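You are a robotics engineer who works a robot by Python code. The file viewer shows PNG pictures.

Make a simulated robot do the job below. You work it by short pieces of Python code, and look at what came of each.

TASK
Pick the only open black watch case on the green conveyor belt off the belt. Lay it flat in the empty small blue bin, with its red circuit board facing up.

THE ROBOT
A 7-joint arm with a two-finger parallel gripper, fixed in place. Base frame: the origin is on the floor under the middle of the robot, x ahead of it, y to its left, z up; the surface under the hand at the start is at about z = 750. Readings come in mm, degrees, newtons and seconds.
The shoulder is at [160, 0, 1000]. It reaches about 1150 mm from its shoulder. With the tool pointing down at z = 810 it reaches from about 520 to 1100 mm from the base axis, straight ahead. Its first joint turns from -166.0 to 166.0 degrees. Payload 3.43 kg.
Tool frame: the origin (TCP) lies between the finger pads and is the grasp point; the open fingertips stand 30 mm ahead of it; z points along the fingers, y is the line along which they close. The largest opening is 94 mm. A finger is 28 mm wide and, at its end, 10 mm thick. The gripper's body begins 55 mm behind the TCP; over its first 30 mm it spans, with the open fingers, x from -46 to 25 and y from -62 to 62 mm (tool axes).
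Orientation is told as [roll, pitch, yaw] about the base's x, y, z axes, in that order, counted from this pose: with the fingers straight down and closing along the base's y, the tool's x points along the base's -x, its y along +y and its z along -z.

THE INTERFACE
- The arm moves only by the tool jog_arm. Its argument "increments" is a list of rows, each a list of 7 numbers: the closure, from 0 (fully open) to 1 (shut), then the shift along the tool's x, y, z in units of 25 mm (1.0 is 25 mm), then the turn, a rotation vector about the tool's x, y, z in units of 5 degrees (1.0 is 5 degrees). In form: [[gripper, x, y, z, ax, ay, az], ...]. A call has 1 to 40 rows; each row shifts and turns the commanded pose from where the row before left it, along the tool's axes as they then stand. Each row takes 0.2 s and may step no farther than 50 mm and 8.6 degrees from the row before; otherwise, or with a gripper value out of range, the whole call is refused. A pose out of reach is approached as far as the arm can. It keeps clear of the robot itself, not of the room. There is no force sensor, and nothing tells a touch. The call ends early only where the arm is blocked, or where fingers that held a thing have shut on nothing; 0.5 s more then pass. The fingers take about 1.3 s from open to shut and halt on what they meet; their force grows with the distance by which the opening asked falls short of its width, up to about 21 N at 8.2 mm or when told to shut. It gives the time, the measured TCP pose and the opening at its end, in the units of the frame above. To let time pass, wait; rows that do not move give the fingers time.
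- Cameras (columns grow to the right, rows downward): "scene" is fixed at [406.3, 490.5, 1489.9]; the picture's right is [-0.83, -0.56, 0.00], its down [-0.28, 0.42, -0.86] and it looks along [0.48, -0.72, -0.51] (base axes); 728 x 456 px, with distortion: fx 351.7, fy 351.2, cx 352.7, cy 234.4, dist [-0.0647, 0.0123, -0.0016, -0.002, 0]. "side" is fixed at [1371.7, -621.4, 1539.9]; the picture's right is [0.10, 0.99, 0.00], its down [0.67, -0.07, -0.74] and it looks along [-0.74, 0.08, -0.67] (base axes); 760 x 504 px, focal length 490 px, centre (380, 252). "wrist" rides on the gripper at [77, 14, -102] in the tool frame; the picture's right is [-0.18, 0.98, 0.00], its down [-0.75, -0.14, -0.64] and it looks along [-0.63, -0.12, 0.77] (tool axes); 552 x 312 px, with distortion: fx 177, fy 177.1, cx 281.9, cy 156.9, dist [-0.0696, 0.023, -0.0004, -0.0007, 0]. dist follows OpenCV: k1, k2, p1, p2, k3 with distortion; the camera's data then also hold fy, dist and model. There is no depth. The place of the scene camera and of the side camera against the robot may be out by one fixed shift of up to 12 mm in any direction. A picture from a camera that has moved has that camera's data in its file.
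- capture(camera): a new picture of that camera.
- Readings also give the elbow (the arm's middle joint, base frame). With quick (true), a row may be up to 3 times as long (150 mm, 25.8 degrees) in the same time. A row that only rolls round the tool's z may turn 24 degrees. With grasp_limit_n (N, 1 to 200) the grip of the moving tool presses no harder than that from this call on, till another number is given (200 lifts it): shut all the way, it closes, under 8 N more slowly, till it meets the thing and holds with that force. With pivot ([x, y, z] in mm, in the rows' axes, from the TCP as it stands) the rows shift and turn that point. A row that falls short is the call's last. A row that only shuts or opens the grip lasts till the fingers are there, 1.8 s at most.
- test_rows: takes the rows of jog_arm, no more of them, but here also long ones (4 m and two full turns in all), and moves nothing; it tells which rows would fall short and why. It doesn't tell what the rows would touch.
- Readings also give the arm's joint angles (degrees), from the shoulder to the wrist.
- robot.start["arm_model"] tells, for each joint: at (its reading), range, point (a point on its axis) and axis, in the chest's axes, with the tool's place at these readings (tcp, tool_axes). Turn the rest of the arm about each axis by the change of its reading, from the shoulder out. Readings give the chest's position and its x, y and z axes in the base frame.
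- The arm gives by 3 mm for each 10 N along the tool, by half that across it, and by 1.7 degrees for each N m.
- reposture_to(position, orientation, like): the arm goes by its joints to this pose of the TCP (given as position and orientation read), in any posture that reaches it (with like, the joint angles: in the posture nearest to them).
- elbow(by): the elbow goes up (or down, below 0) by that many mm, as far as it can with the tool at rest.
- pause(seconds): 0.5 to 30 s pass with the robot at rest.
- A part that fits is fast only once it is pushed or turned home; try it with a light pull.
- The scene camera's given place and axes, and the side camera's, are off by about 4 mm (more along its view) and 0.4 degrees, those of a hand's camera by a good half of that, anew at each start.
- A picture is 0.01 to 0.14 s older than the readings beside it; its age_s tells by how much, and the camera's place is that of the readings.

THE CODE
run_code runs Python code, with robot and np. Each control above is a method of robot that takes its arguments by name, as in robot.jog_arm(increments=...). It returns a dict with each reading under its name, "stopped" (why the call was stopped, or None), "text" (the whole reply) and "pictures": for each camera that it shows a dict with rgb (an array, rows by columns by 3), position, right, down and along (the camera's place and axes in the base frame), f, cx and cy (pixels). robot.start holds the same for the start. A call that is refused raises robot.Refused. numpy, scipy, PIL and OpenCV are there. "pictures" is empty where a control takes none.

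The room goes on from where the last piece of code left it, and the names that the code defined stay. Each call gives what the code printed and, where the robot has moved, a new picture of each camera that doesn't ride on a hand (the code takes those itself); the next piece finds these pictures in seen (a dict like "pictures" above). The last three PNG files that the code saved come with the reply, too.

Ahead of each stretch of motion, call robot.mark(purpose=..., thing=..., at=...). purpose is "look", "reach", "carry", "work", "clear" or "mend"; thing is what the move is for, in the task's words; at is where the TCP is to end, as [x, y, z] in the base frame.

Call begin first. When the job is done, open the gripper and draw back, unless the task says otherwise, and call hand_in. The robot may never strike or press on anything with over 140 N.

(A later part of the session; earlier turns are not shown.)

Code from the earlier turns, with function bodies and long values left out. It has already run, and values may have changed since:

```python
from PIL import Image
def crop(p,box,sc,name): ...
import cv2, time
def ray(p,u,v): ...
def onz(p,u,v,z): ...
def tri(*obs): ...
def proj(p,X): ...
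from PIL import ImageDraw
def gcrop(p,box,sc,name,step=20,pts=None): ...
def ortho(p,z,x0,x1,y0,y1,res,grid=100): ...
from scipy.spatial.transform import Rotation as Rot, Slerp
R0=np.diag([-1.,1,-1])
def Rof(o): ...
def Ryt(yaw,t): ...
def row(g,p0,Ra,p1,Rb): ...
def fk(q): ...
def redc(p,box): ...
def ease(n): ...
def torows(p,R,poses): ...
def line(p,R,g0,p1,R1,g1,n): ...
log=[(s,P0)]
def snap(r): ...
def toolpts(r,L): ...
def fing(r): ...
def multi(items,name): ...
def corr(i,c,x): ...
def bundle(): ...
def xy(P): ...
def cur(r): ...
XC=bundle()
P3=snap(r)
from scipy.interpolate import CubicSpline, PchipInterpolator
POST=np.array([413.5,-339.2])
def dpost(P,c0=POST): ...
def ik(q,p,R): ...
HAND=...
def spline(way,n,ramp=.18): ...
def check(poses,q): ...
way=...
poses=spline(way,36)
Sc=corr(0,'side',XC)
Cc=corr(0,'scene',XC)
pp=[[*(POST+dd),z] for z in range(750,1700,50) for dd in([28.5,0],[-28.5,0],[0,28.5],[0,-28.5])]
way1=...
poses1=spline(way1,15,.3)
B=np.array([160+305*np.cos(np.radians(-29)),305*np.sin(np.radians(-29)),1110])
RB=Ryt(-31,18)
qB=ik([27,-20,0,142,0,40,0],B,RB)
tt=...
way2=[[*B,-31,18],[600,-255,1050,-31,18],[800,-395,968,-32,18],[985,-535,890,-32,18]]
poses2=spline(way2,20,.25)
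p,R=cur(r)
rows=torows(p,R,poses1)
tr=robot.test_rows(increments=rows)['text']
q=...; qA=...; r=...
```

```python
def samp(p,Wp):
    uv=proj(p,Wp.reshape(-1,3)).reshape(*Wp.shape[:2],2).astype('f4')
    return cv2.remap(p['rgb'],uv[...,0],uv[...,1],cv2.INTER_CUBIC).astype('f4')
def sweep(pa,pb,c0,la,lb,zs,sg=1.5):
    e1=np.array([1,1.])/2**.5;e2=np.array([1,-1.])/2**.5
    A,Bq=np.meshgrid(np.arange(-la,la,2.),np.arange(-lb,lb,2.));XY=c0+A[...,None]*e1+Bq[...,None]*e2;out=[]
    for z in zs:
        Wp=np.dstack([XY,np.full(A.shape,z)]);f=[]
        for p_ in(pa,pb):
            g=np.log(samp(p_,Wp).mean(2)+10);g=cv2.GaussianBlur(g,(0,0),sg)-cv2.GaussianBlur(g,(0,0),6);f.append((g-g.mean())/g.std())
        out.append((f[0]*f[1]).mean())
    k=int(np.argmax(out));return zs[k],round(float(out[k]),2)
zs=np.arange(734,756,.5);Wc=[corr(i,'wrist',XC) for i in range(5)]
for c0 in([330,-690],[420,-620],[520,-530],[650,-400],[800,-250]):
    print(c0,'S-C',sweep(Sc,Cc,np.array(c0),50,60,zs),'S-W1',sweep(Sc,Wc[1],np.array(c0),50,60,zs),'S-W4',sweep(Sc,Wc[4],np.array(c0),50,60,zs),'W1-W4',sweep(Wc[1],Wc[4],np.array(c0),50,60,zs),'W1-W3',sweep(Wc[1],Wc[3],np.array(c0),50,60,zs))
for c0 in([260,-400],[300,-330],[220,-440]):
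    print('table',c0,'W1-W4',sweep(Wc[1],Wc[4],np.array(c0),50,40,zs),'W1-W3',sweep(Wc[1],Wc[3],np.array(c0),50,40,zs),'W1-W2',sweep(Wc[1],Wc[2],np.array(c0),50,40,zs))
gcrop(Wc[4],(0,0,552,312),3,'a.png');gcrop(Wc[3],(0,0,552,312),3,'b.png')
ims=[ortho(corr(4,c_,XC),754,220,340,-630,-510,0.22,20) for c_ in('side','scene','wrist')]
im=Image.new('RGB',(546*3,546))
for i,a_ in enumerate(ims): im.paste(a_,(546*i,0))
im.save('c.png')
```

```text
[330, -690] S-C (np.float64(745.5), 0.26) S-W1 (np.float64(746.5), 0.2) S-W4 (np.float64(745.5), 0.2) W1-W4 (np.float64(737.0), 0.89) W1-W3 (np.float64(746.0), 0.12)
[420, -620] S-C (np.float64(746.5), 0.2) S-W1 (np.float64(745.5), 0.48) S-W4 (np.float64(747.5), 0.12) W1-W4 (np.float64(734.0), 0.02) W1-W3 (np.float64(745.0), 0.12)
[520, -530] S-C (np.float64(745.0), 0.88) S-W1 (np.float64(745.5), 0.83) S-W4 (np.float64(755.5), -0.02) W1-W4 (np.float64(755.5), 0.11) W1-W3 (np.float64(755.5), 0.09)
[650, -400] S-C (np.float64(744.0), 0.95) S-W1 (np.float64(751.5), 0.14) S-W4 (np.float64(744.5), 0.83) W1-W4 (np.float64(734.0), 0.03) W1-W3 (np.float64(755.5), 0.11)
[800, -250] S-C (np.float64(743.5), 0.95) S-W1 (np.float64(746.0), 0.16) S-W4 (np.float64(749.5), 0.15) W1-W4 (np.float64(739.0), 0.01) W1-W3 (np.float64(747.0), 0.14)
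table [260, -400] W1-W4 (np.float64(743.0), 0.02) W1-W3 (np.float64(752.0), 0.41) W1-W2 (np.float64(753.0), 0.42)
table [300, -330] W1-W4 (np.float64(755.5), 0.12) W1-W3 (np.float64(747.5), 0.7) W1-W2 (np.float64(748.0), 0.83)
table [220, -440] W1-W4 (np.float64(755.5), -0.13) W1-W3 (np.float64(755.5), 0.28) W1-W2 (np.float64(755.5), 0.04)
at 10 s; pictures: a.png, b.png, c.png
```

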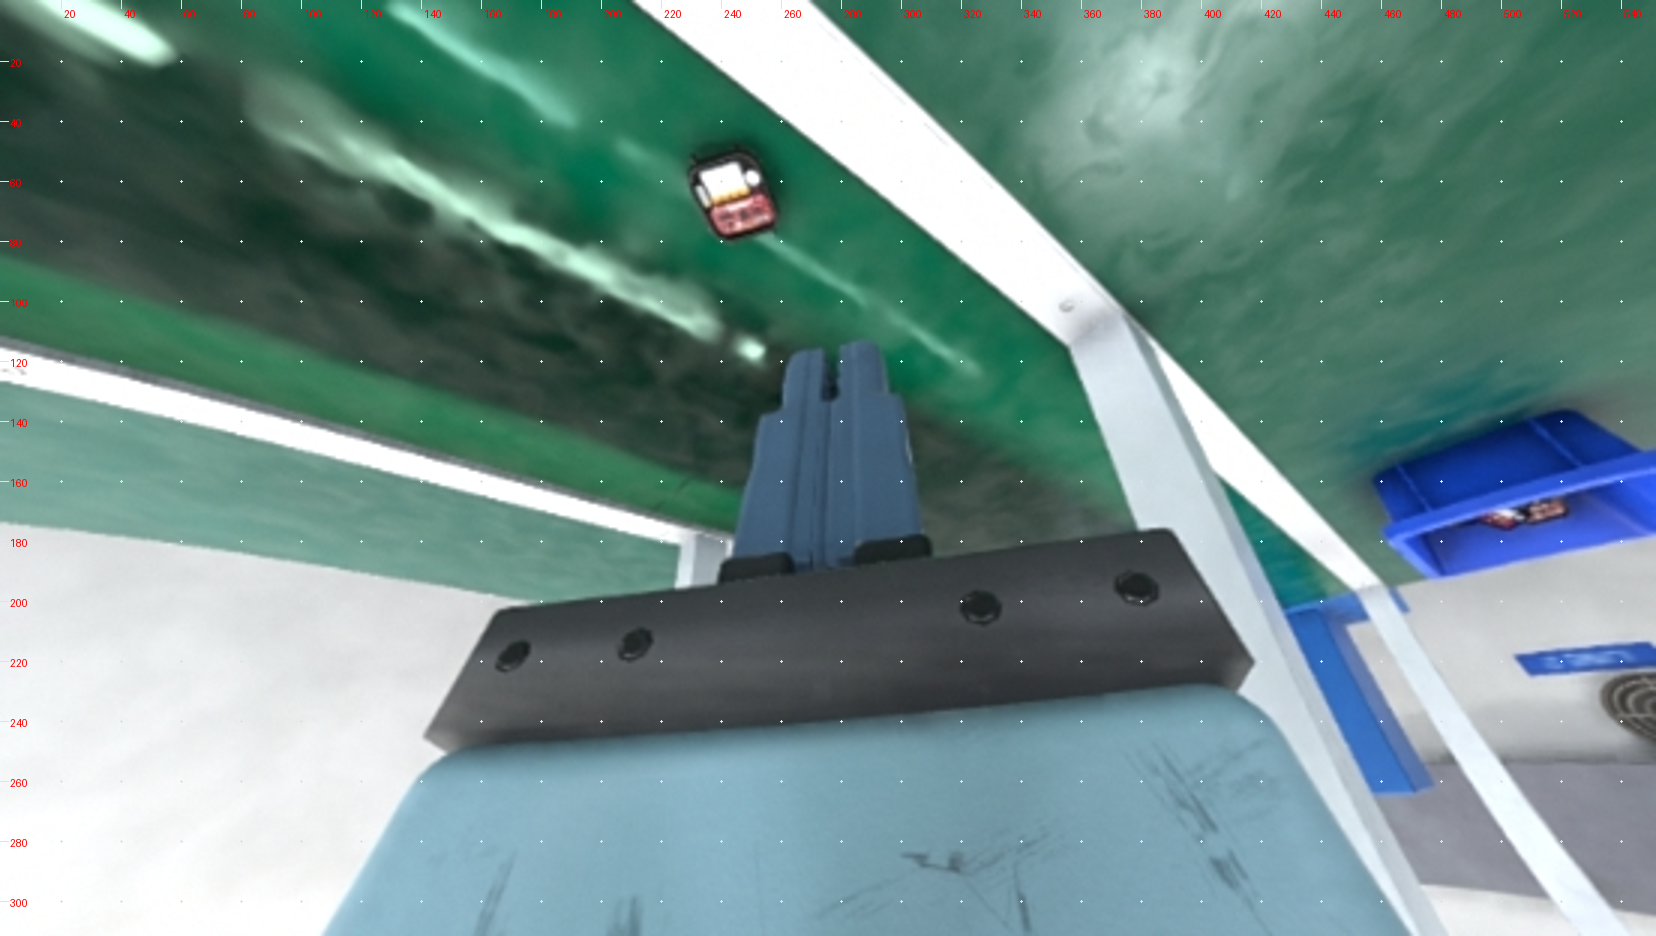

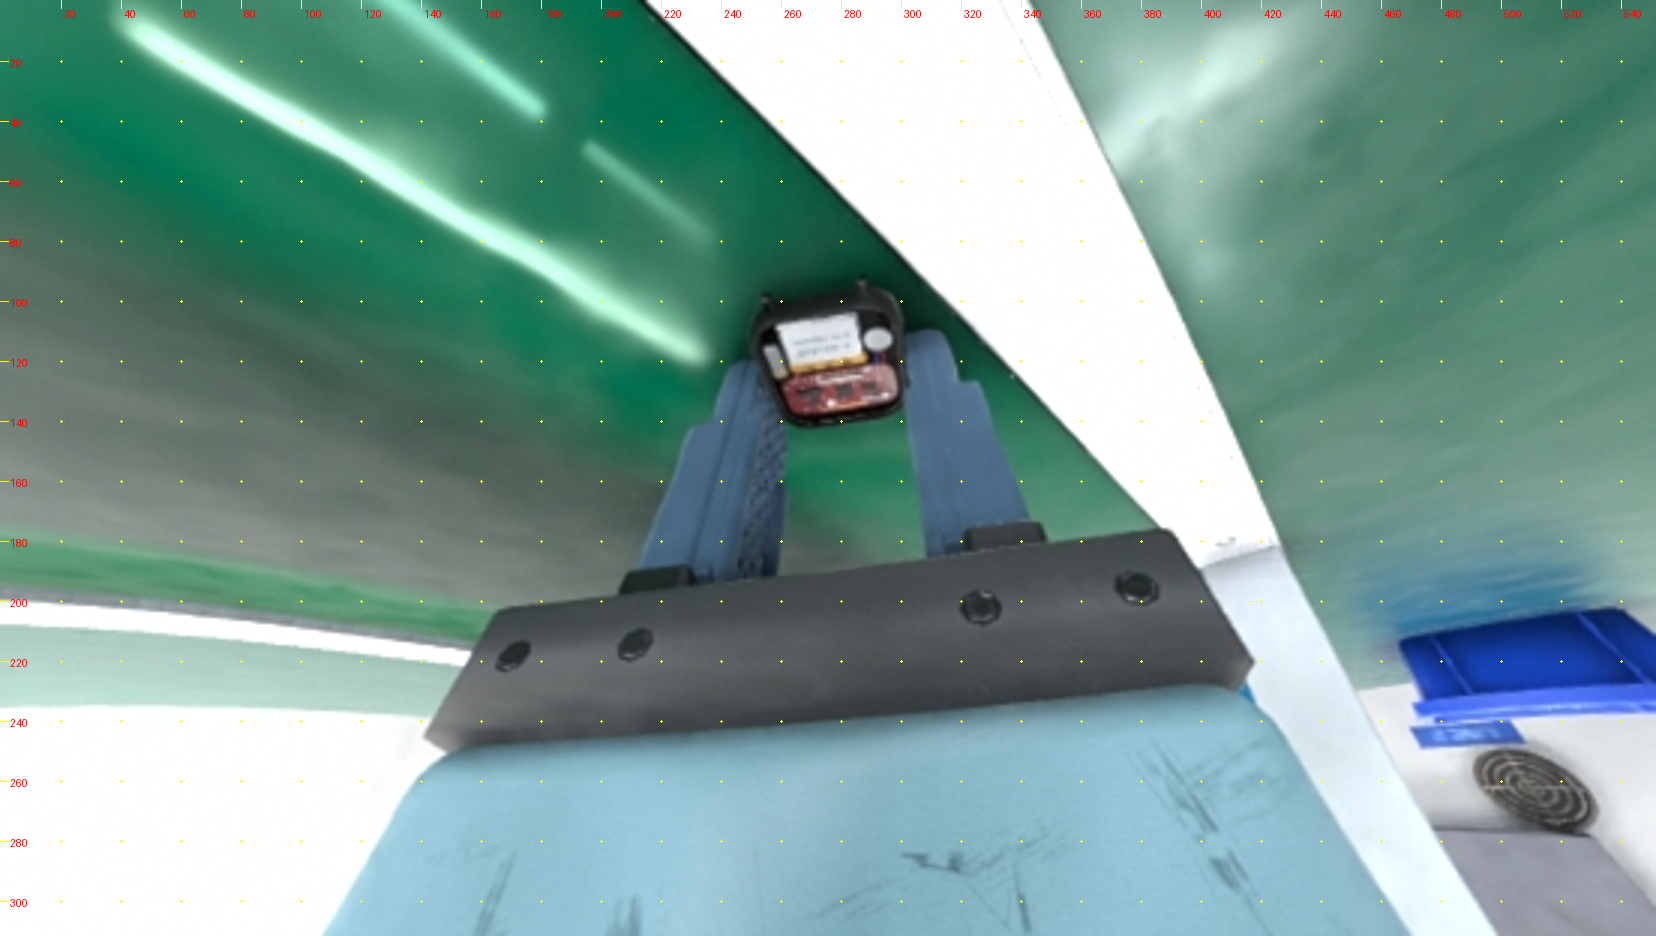

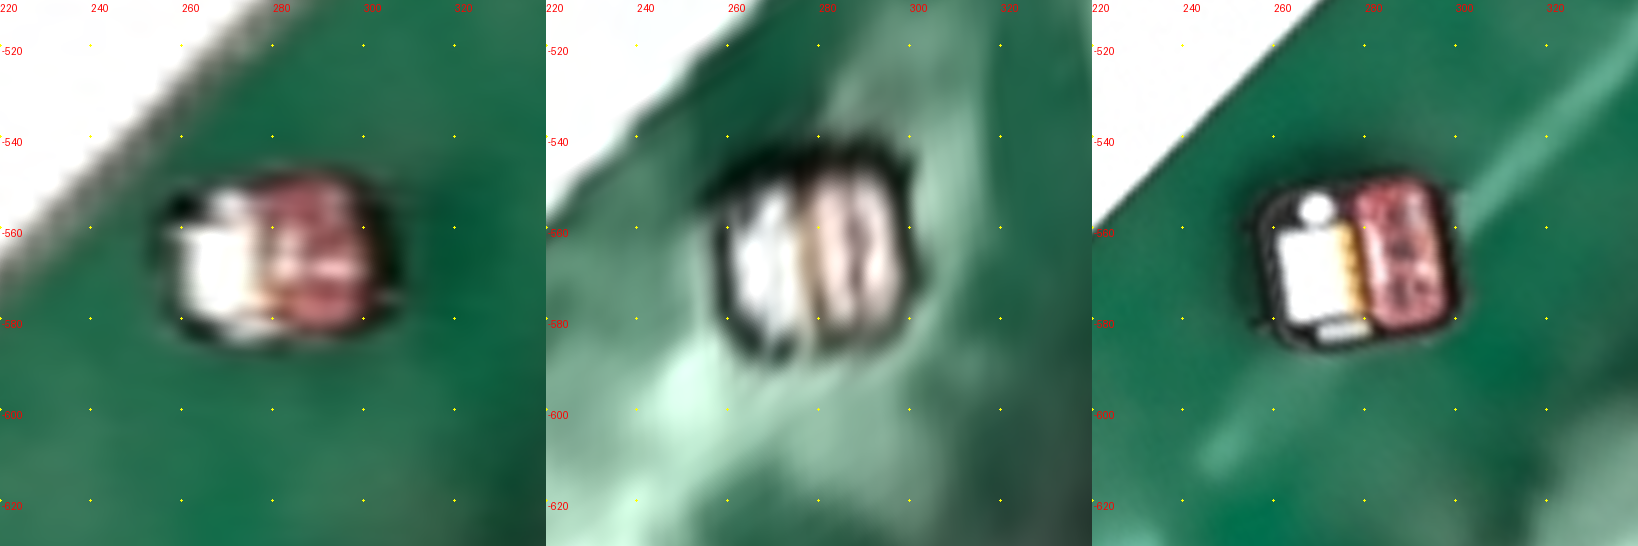

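```python
def enh(p,g=0.5):
    q=dict(p);q['rgb']=(255*(p['rgb']/255.)**g).astype('uint8');return q
multi([(enh(log[2][1]['wrist']),(240,70,320,150),11,10),(enh(log[3][1]['wrist']),(240,85,320,165),11,10)],'a.png')
multi([(enh(log[0][1]['wrist'],.7),(160,115,245,205),8,10),(enh(log[0][1]['wrist'],.7),(325,95,410,185),8,10),(enh(log[4][1]['side'],.7),(360,95,392,140),16,10)],'b.png')
```

```text
at 10 s; pictures: a.png, b.png
```

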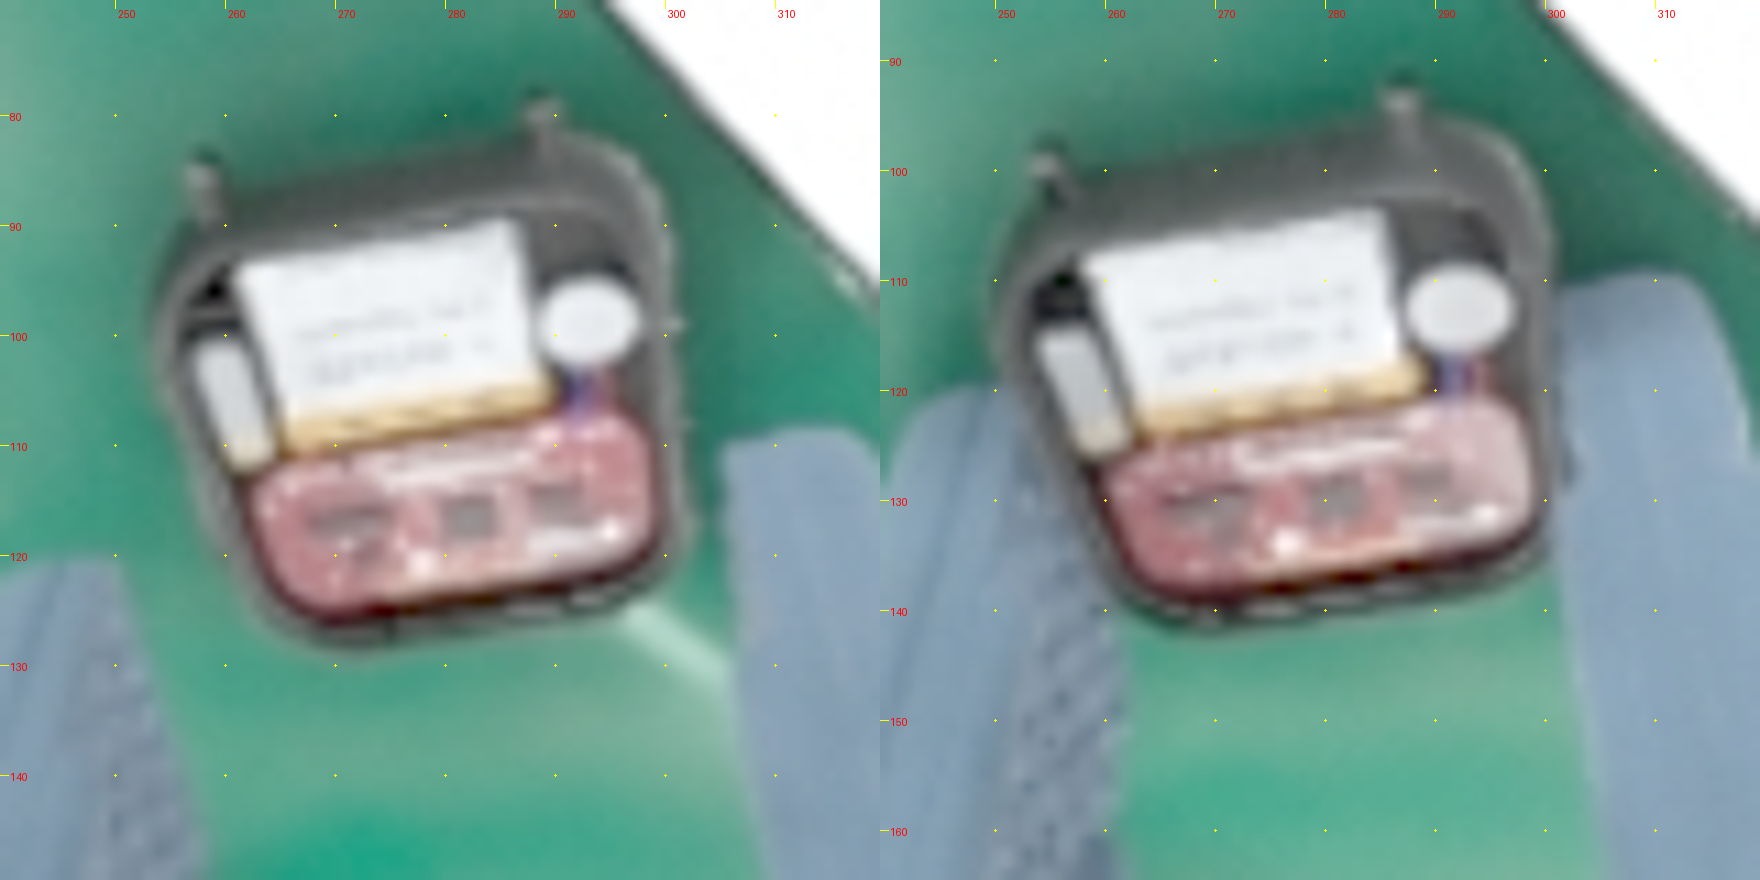

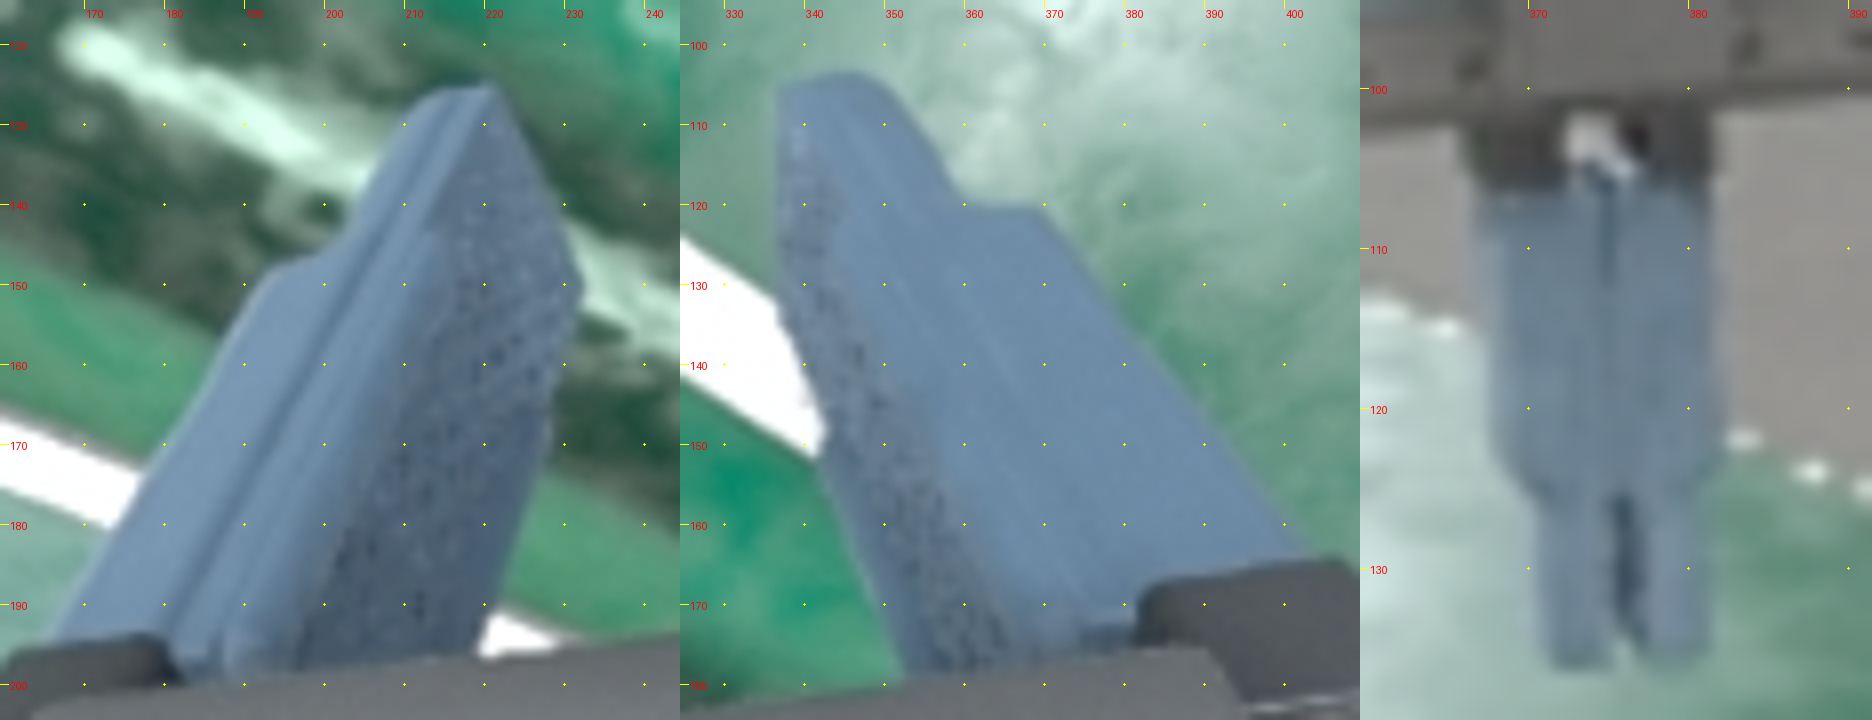

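```python
p,R=cur(r);T=np.array([278.5,-566.7,775.]);Rv=Ryt(9,0)
poses=line(p,R,0.47,T+[0,0,22],Rv,0.47,9);check(poses[-1:],r['joint angles'])
robot.mark(purpose='mend',thing='open black watch case',at=T.tolist())
r=robot.jog_arm(increments=torows(p,R,poses));print(r['text'])
P5=snap(r);W5=corr(5,'wrist',XC)
def xy(P):return ((P[0]-225)/.11,(-512-P[1])/.11)
im=ortho(enh(W5,.7),754,225,335,-622,-512,0.11,10);d=ImageDraw.Draw(im);F=fing(r)
for idx in([0,1,5,4],[2,3,7,6]): d.polygon([xy(q) for q in F[idx]],outline='magenta')
im.save('a.png')
gcrop(enh(W5,.7),(220,50,360,170),8,'b.png',10,proj(W5,fing(r)))
```

```text
[ 278. -567.  797.] [ 78.  37.  -1. 115.   1.  28. -88.] hand 161 wrist 239 fore 147 upper 154
time: 12.0
position: [278.9, -567.3, 797.3]
orientation: [-0.2, 0.0, 9.0]
finger_gap: 49.7
joint angles: [76.4, 36.8, -2.3, 115.0, 3.1, 28.1, -90.1]
elbow: [237.3, -326.0, 1372.9]
joints allow a turn about the tool's z of: [320.0, -140.0]
chest position: [160.7, 0.1, 997.3]
chest axes: [[1.0, 0.0, -0.0005], [0.0, 1.0, 0.0], [0.0005, 0.0, 1.0]]
at 12 s; pictures: scene, side, a.png, b.png
```

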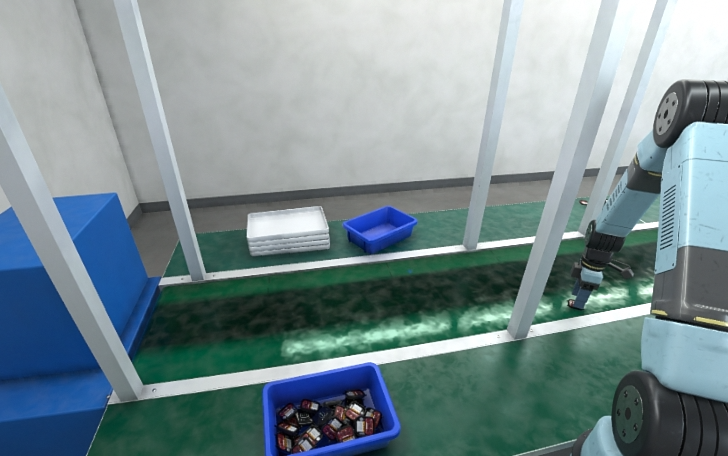

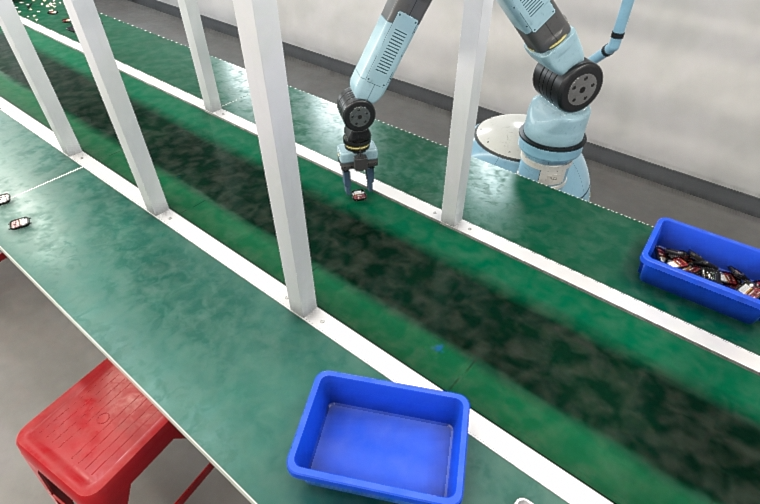

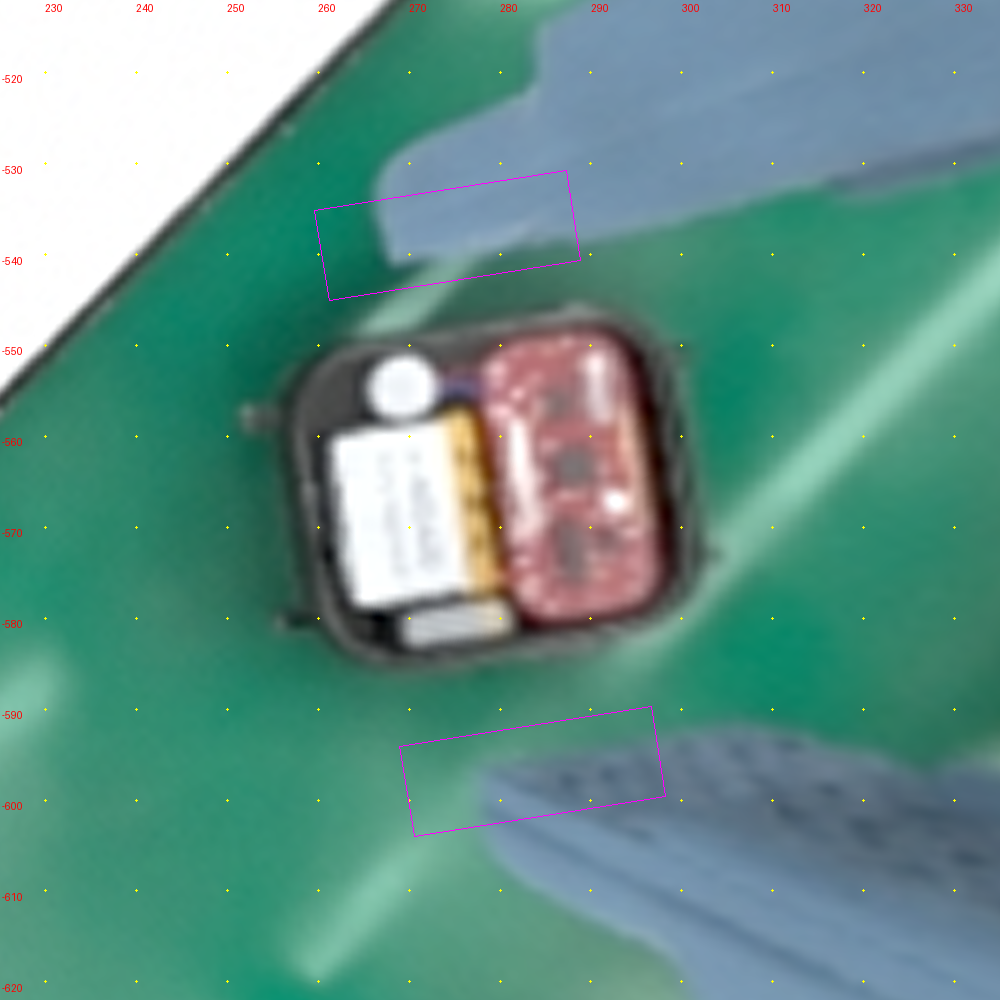

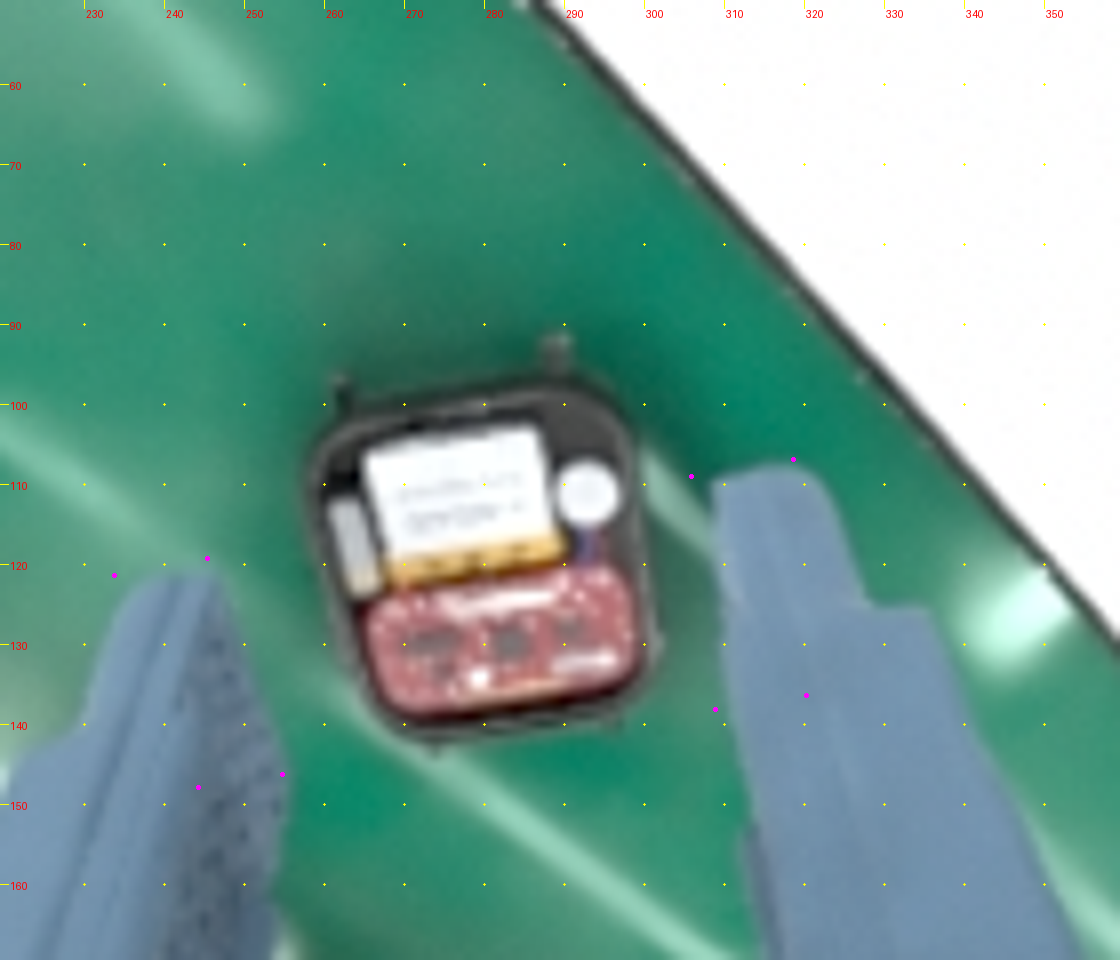

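```python
p,R=cur(r);a=np.array([np.cos(np.radians(8.5)),np.sin(np.radians(8.5))]);c=np.array([-a[1],a[0]])
T=np.r_[p[:2]-5*a+0.3*c,774.8];Rv=Ryt(8.5,0)
robot.mark(purpose='mend',thing='open black watch case',at=T.round(1).tolist())
poses=line(p,R,0.52,T,Rv,0.52,5)
r=robot.jog_arm(increments=torows(p,R,poses)+[[0.52,0,0,0,0,0,0],[1,0,0,0,0,0,0]],grasp_limit_n=11);print(r['text']);rg=r
P6=snap(r)
multi([(enh(P6['wrist'],.6),(230,95,330,185),10,10)],'a.png')
multi([(P6['scene'],(550,275,610,325),12,10),(P6['side'],(330,160,390,210),12,10)],'b.png')
```

```text
time: 14.0
position: [273.5, -566.6, 775.8]
orientation: [0.0, 0.0, 8.6]
finger_gap: 37.5
joint angles: [76.9, 38.9, -2.2, 115.1, 3.2, 26.1, -90.1]
elbow: [237.7, -336.4, 1360.4]
joints allow a turn about the tool's z of: [320.0, -140.0]
chest position: [160.5, 0.3, 997.3]
chest axes: [[1.0, 0.0, -0.0003], [0.0, 1.0, -0.0001], [0.0003, 0.0001, 1.0]]
at 14 s; pictures: scene, side, a.png, b.png
```

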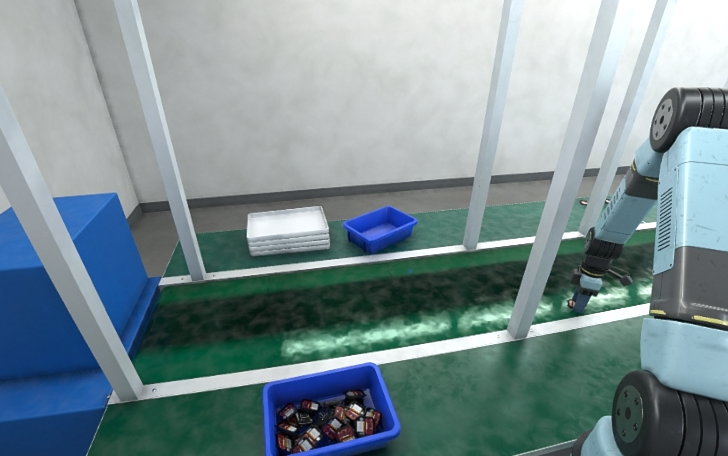

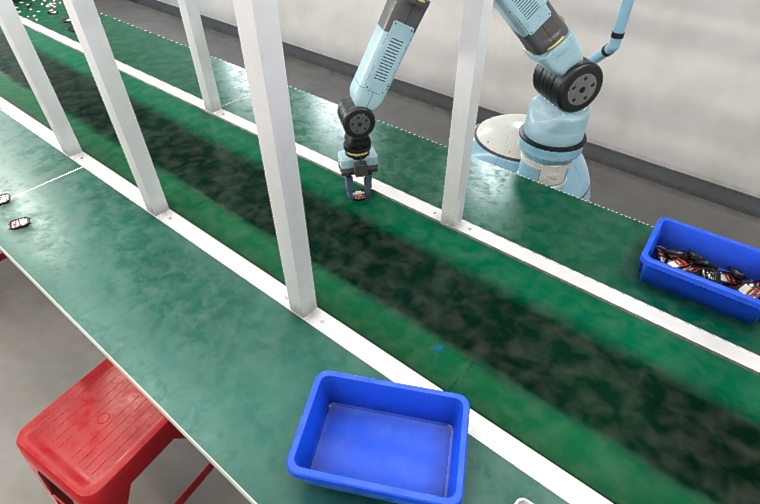

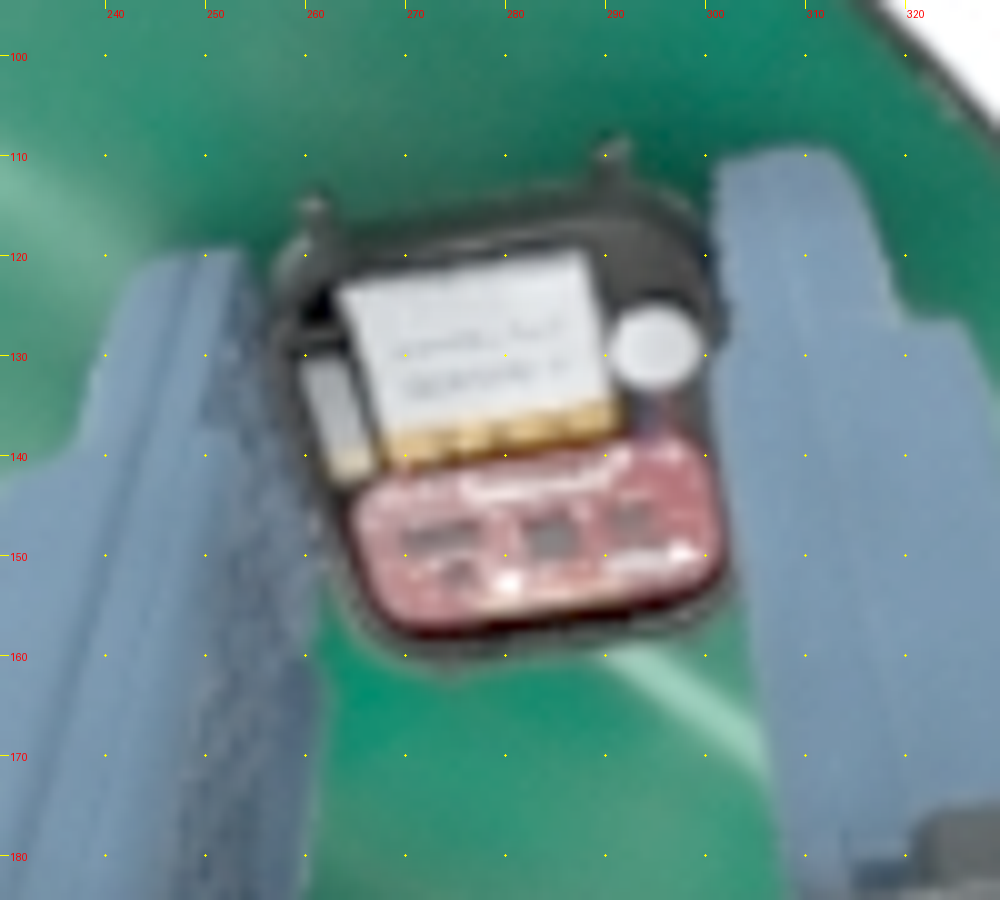

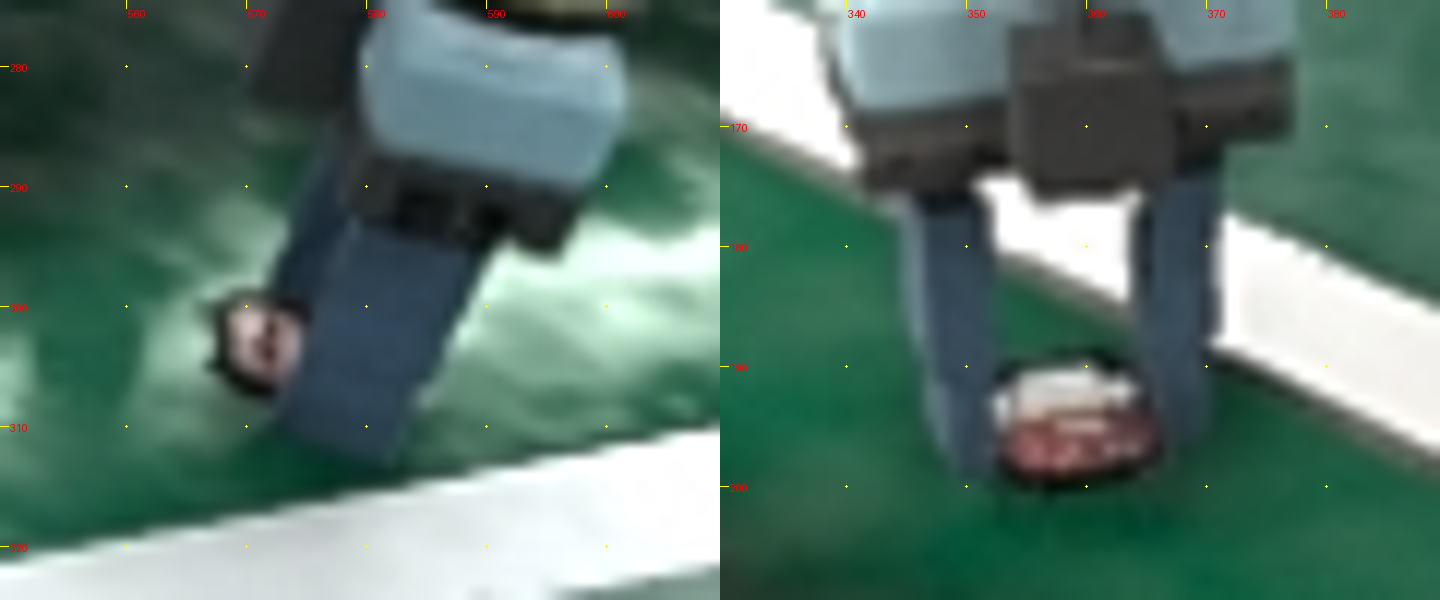

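```python
p,R=cur(r)
robot.mark(purpose='carry',thing='open black watch case',at=(p+[0,0,15]).round(1).tolist())
r=robot.jog_arm(increments=torows(p,R,line(p,R,1,p+[0,0,15],R,1,4)));print(r['text'])
P7=snap(r)
def creep(Pa,Pb):
    A=cv2.cvtColor(Pa['wrist']['rgb'],cv2.COLOR_RGB2GRAY);Bq=cv2.cvtColor(Pb['wrist']['rgb'],cv2.COLOR_RGB2GRAY)
    pts=np.array([[264,124],[287,120],[295,129],[280.5,152.5],[297,150]],'f4')
    n,st,_=cv2.calcOpticalFlowPyrLK(A,Bq,pts,None,winSize=(11,11),maxLevel=1);return (n-pts).round(2).tolist()
print(creep(P6,P7))
multi([(enh(P6['wrist'],.6),(230,95,330,185),8,10),(enh(P7['wrist'],.6),(230,95,330,185),8,10)],'a.png')
multi([(P7['scene'],(550,275,610,325),12,10),(P7['side'],(330,160,390,210),12,10)],'b.png')
```

```text
time: 15.1
position: [273.8, -566.5, 792.0]
orientation: [0.0, 0.0, 8.6]
finger_gap: 37.5
joint angles: [76.8, 37.4, -2.3, 115.2, 3.0, 27.5, -90.0]
elbow: [239.6, -327.7, 1370.7]
joints allow a turn about the tool's z of: [320.0, -140.0]
chest position: [160.6, 0.1, 997.3]
chest axes: [[1.0, 0.0, -0.0003], [0.0, 1.0, 0.0], [0.0003, 0.0, 1.0]]
[[0.20999999344348907, 0.18000000715255737], [-0.1899999976158142, 0.28999999165534973], [-0.15000000596046448, -0.019999999552965164], [-0.05000000074505806, -0.019999999552965164], [-0.25999999046325684, 0.009999999776482582]]
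at 15 s; pictures: scene, side, a.png, b.png
```

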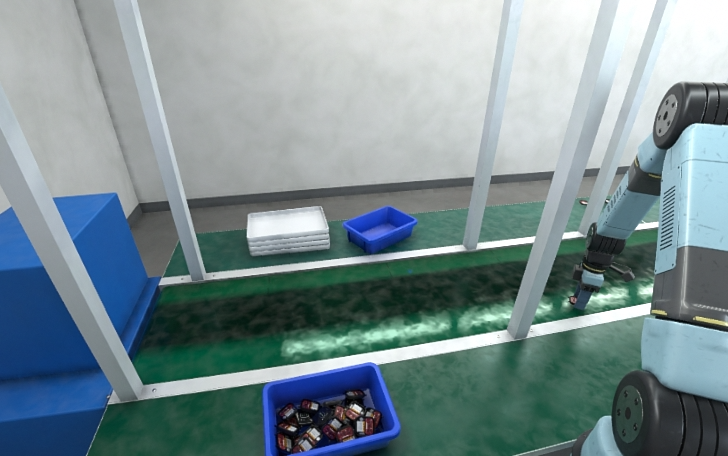

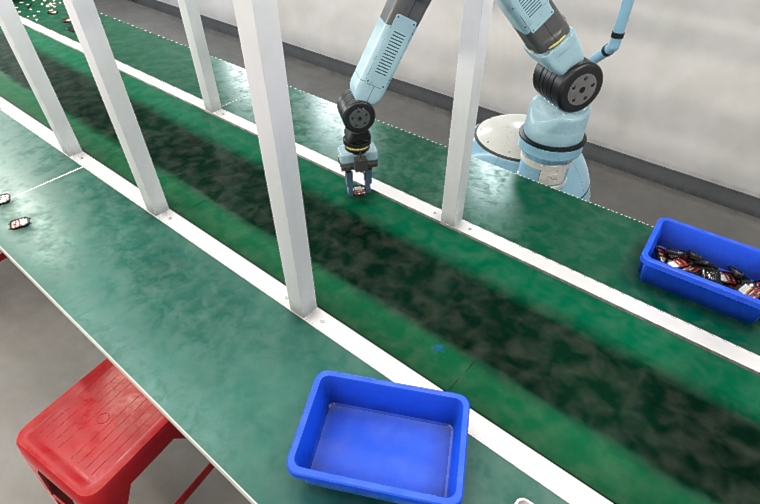

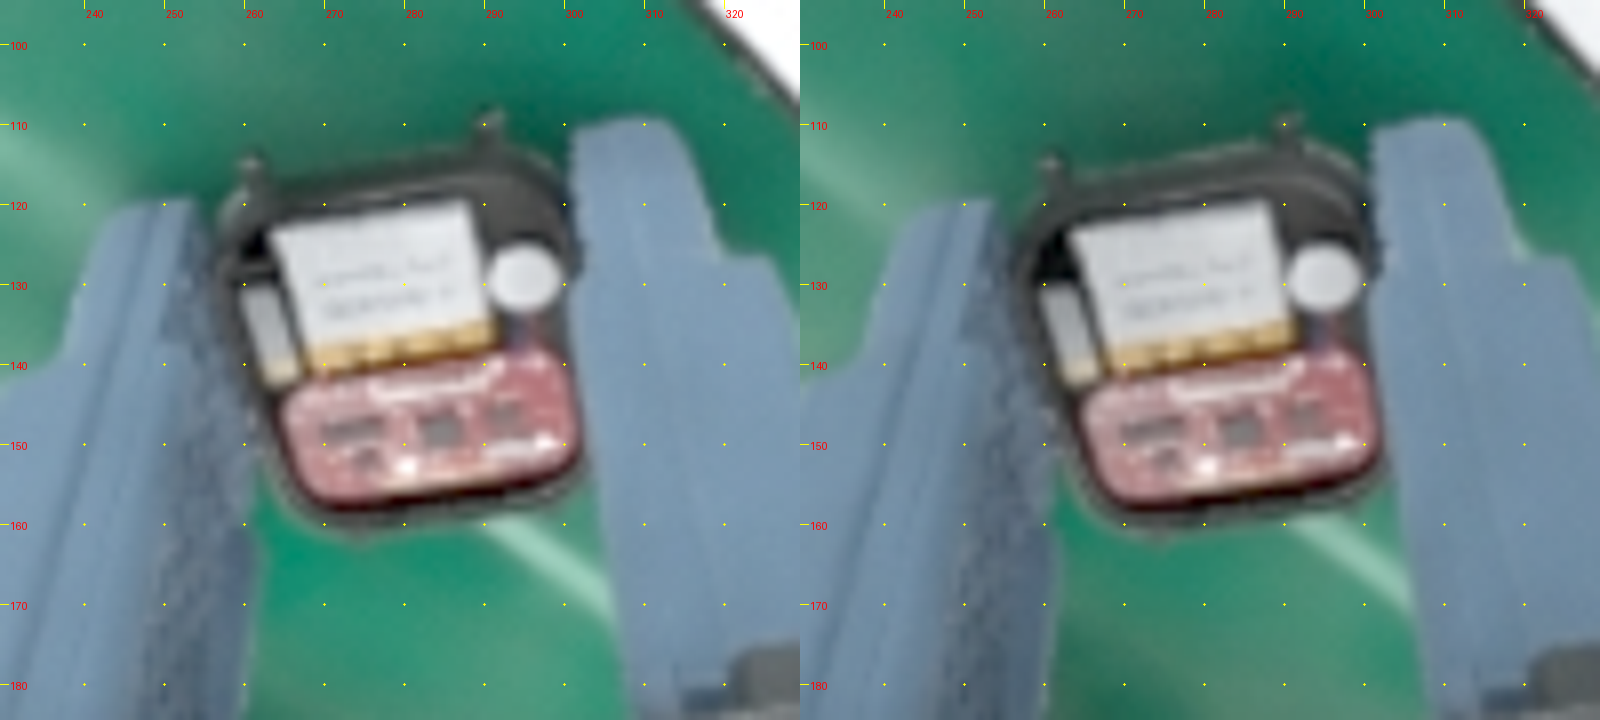

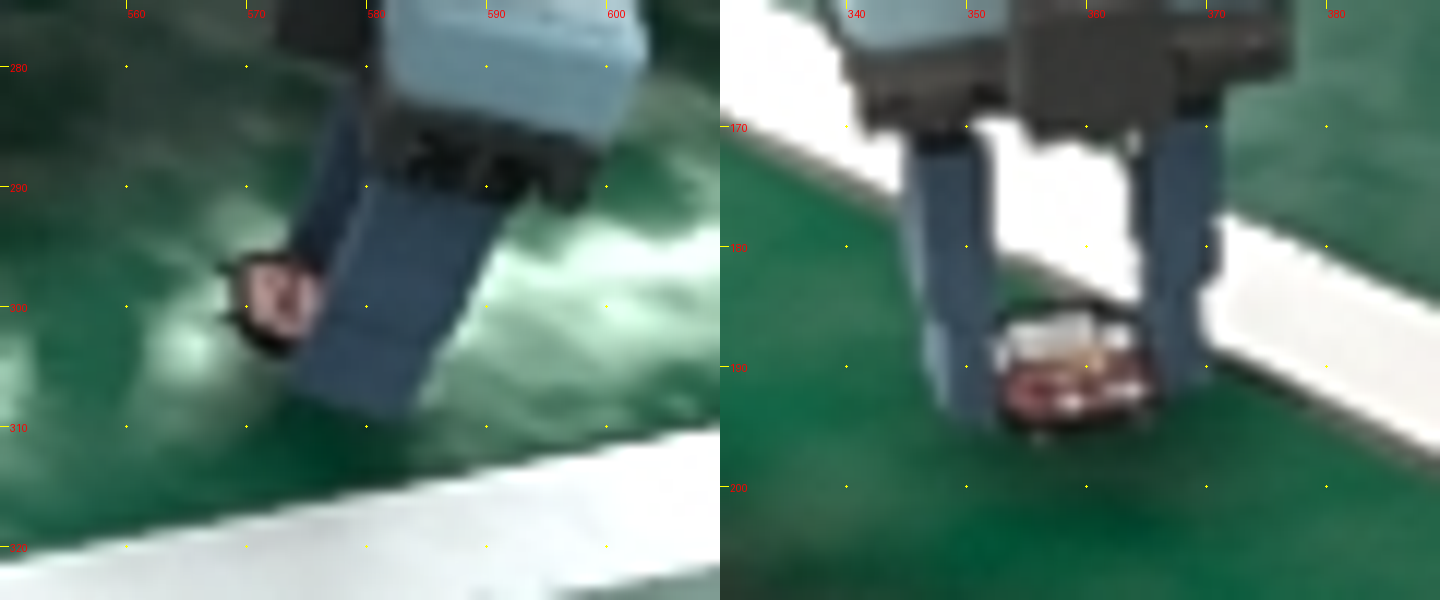

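```python
r=robot.pause(seconds=1.5);P8=snap(r);print(r['finger_gap'],np.round(creep(P7,P8),2).tolist())
HAND=np.array([[x,y,z] for x in(-25,30) for y in(-62,0,62) for z in(-55,-110)]+[[-46,y,z] for y in(-20,20) for z in(-55,-110)]+[[x,y,30] for x in(-32,25) for y in(-32,32)]+[[115,y,-110] for y in(-10,40)])
p,R=cur(r)
way1=[[*p,8.6,0],[266,-525,885,4,2],[252,-410,1000,-12,6],[246,-275,1085,-28,10]]
poses1=spline(way1,16,.35);check(poses1[::2]+poses1[-1:],r['joint angles'])
q=np.array(r['joint angles'])
for g,pp_,R_ in poses1:q=ik(q,pp_,R_)
B=np.array([160+290*np.cos(np.radians(-28)),290*np.sin(np.radians(-28)),1088]);RB=Ryt(-31,10)
qB=ik([26,-20,0,142,0,40,0],B,RB);print('B',B,qB.round(1))
def swing(qA,qB):
    m=[]
    for t in np.linspace(0,1,11):
        q=qA+(qB-qA)*t;x,R_,J=fk(q);m.append([int(dpost(x+HAND@R_.T).min()),int(dpost(J[5]+(J[6]-J[5])*tt).min())])
    return np.min(m,0)
print(swing(q,qB))
print(robot.test_rows(increments=torows(p,R,poses1))['text'])
```

```text
37.5 [[-0.15, -0.09], [0.1, -0.2], [0.1, -0.01], [-0.01, 0.03], [0.11, 0.0]]
[ 273. -565.  796.] [ 77.  37.  -2. 116.   3.  28. -90.] hand 180 wrist 240 fore 145 upper 150
[ 271. -551.  832.] [ 77.  32.  -2. 117.   4.  30. -89.] hand 172 wrist 232 fore 148 upper 164
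[ 266. -523.  888.] [ 78.  25.  -2. 121.   5.  34. -88.] hand 155 wrist 217 fore 153 upper 197
[ 259. -479.  943.] [ 77.  16.  -3. 126.   7.  38. -83.] hand 127 wrist 192 fore 158 upper 249
[ 253. -424.  990.] [ 76.   6.  -4. 131.   9.  41. -77.] hand 104 wrist 165 fore 161 upper 317
[ 249. -365. 1030.] [ 75.  -4.  -4. 136.   9.  45. -68.] hand 91 wrist 152 fore 160 upper 395
[ 247. -311. 1064.] [ 75. -14.  -3. 140.   9.  49. -60.] hand 99 wrist 160 fore 170 upper 400
[ 246. -279. 1082.] [ 76. -20.  -2. 142.   9.  52. -55.] hand 114 wrist 173 fore 185 upper 400
[ 246. -275. 1085.] [ 76. -21.  -2. 142.   9.  52. -54.] hand 116 wrist 175 fore 187 upper 400
B [ 416.05480193 -136.14675321 1088.        ] [ 28.1 -22.2   0.4 142.6  -0.6  49.7   3.6]
[ 67 131]
every row is in reach
at 17 s; pictures: scene, side
```

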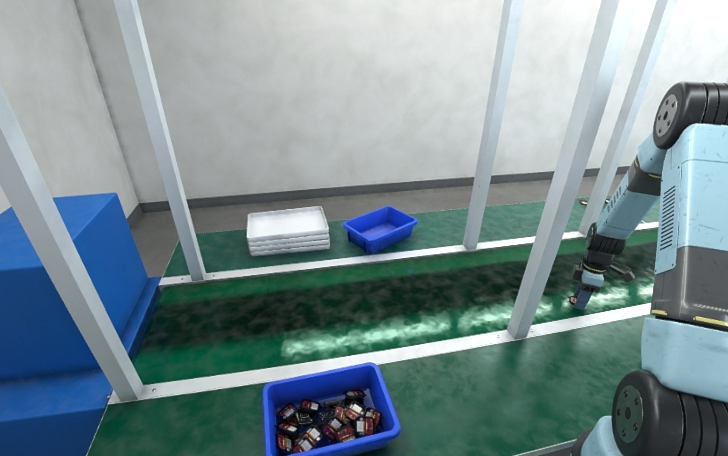

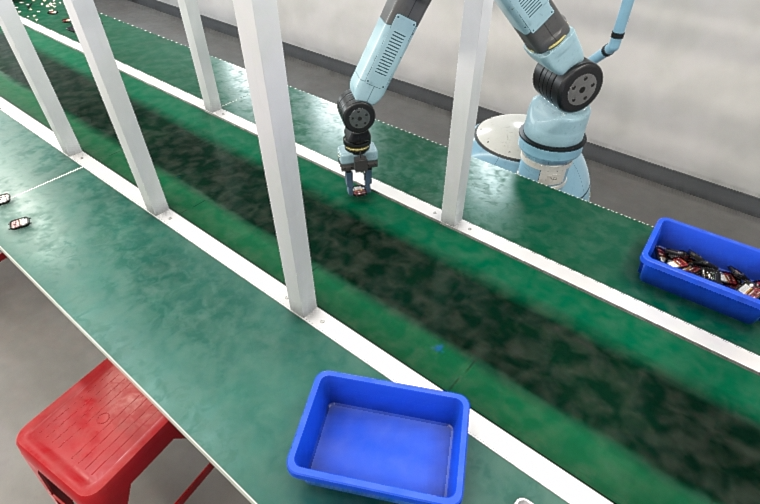

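```python
robot.mark(purpose='carry',thing='open black watch case',at=[246,-275,1085])
r=robot.jog_arm(increments=torows(p,R,poses1));print(r['text'])
P9=snap(r);print(np.round(creep(P7,P9),2).tolist(),swing(np.array(r['joint angles']),qB))
gcrop(P9['wrist'],(0,0,552,312),2,'a.png')
```

```text
time: 20.3
position: [245.5, -275.7, 1084.1]
orientation: [-0.2, -9.9, -28.1]
finger_gap: 37.5
joint angles: [76.5, -20.5, -1.2, 142.0, 8.9, 52.4, -54.7]
elbow: [128.7, 131.4, 1481.7]
joints allow a turn about the tool's z of: [280.0, -210.0]
chest position: [160.5, 0.2, 997.3]
chest axes: [[1.0, 0.0, -0.0003], [0.0, 1.0, 0.0], [0.0003, 0.0, 1.0]]
[[0.56, 0.58], [0.04, 0.15], [-0.19, -0.01], [0.12, -0.02], [-0.07, 0.05]] [ 67 130]
at 20 s; pictures: scene, side, a.png
```

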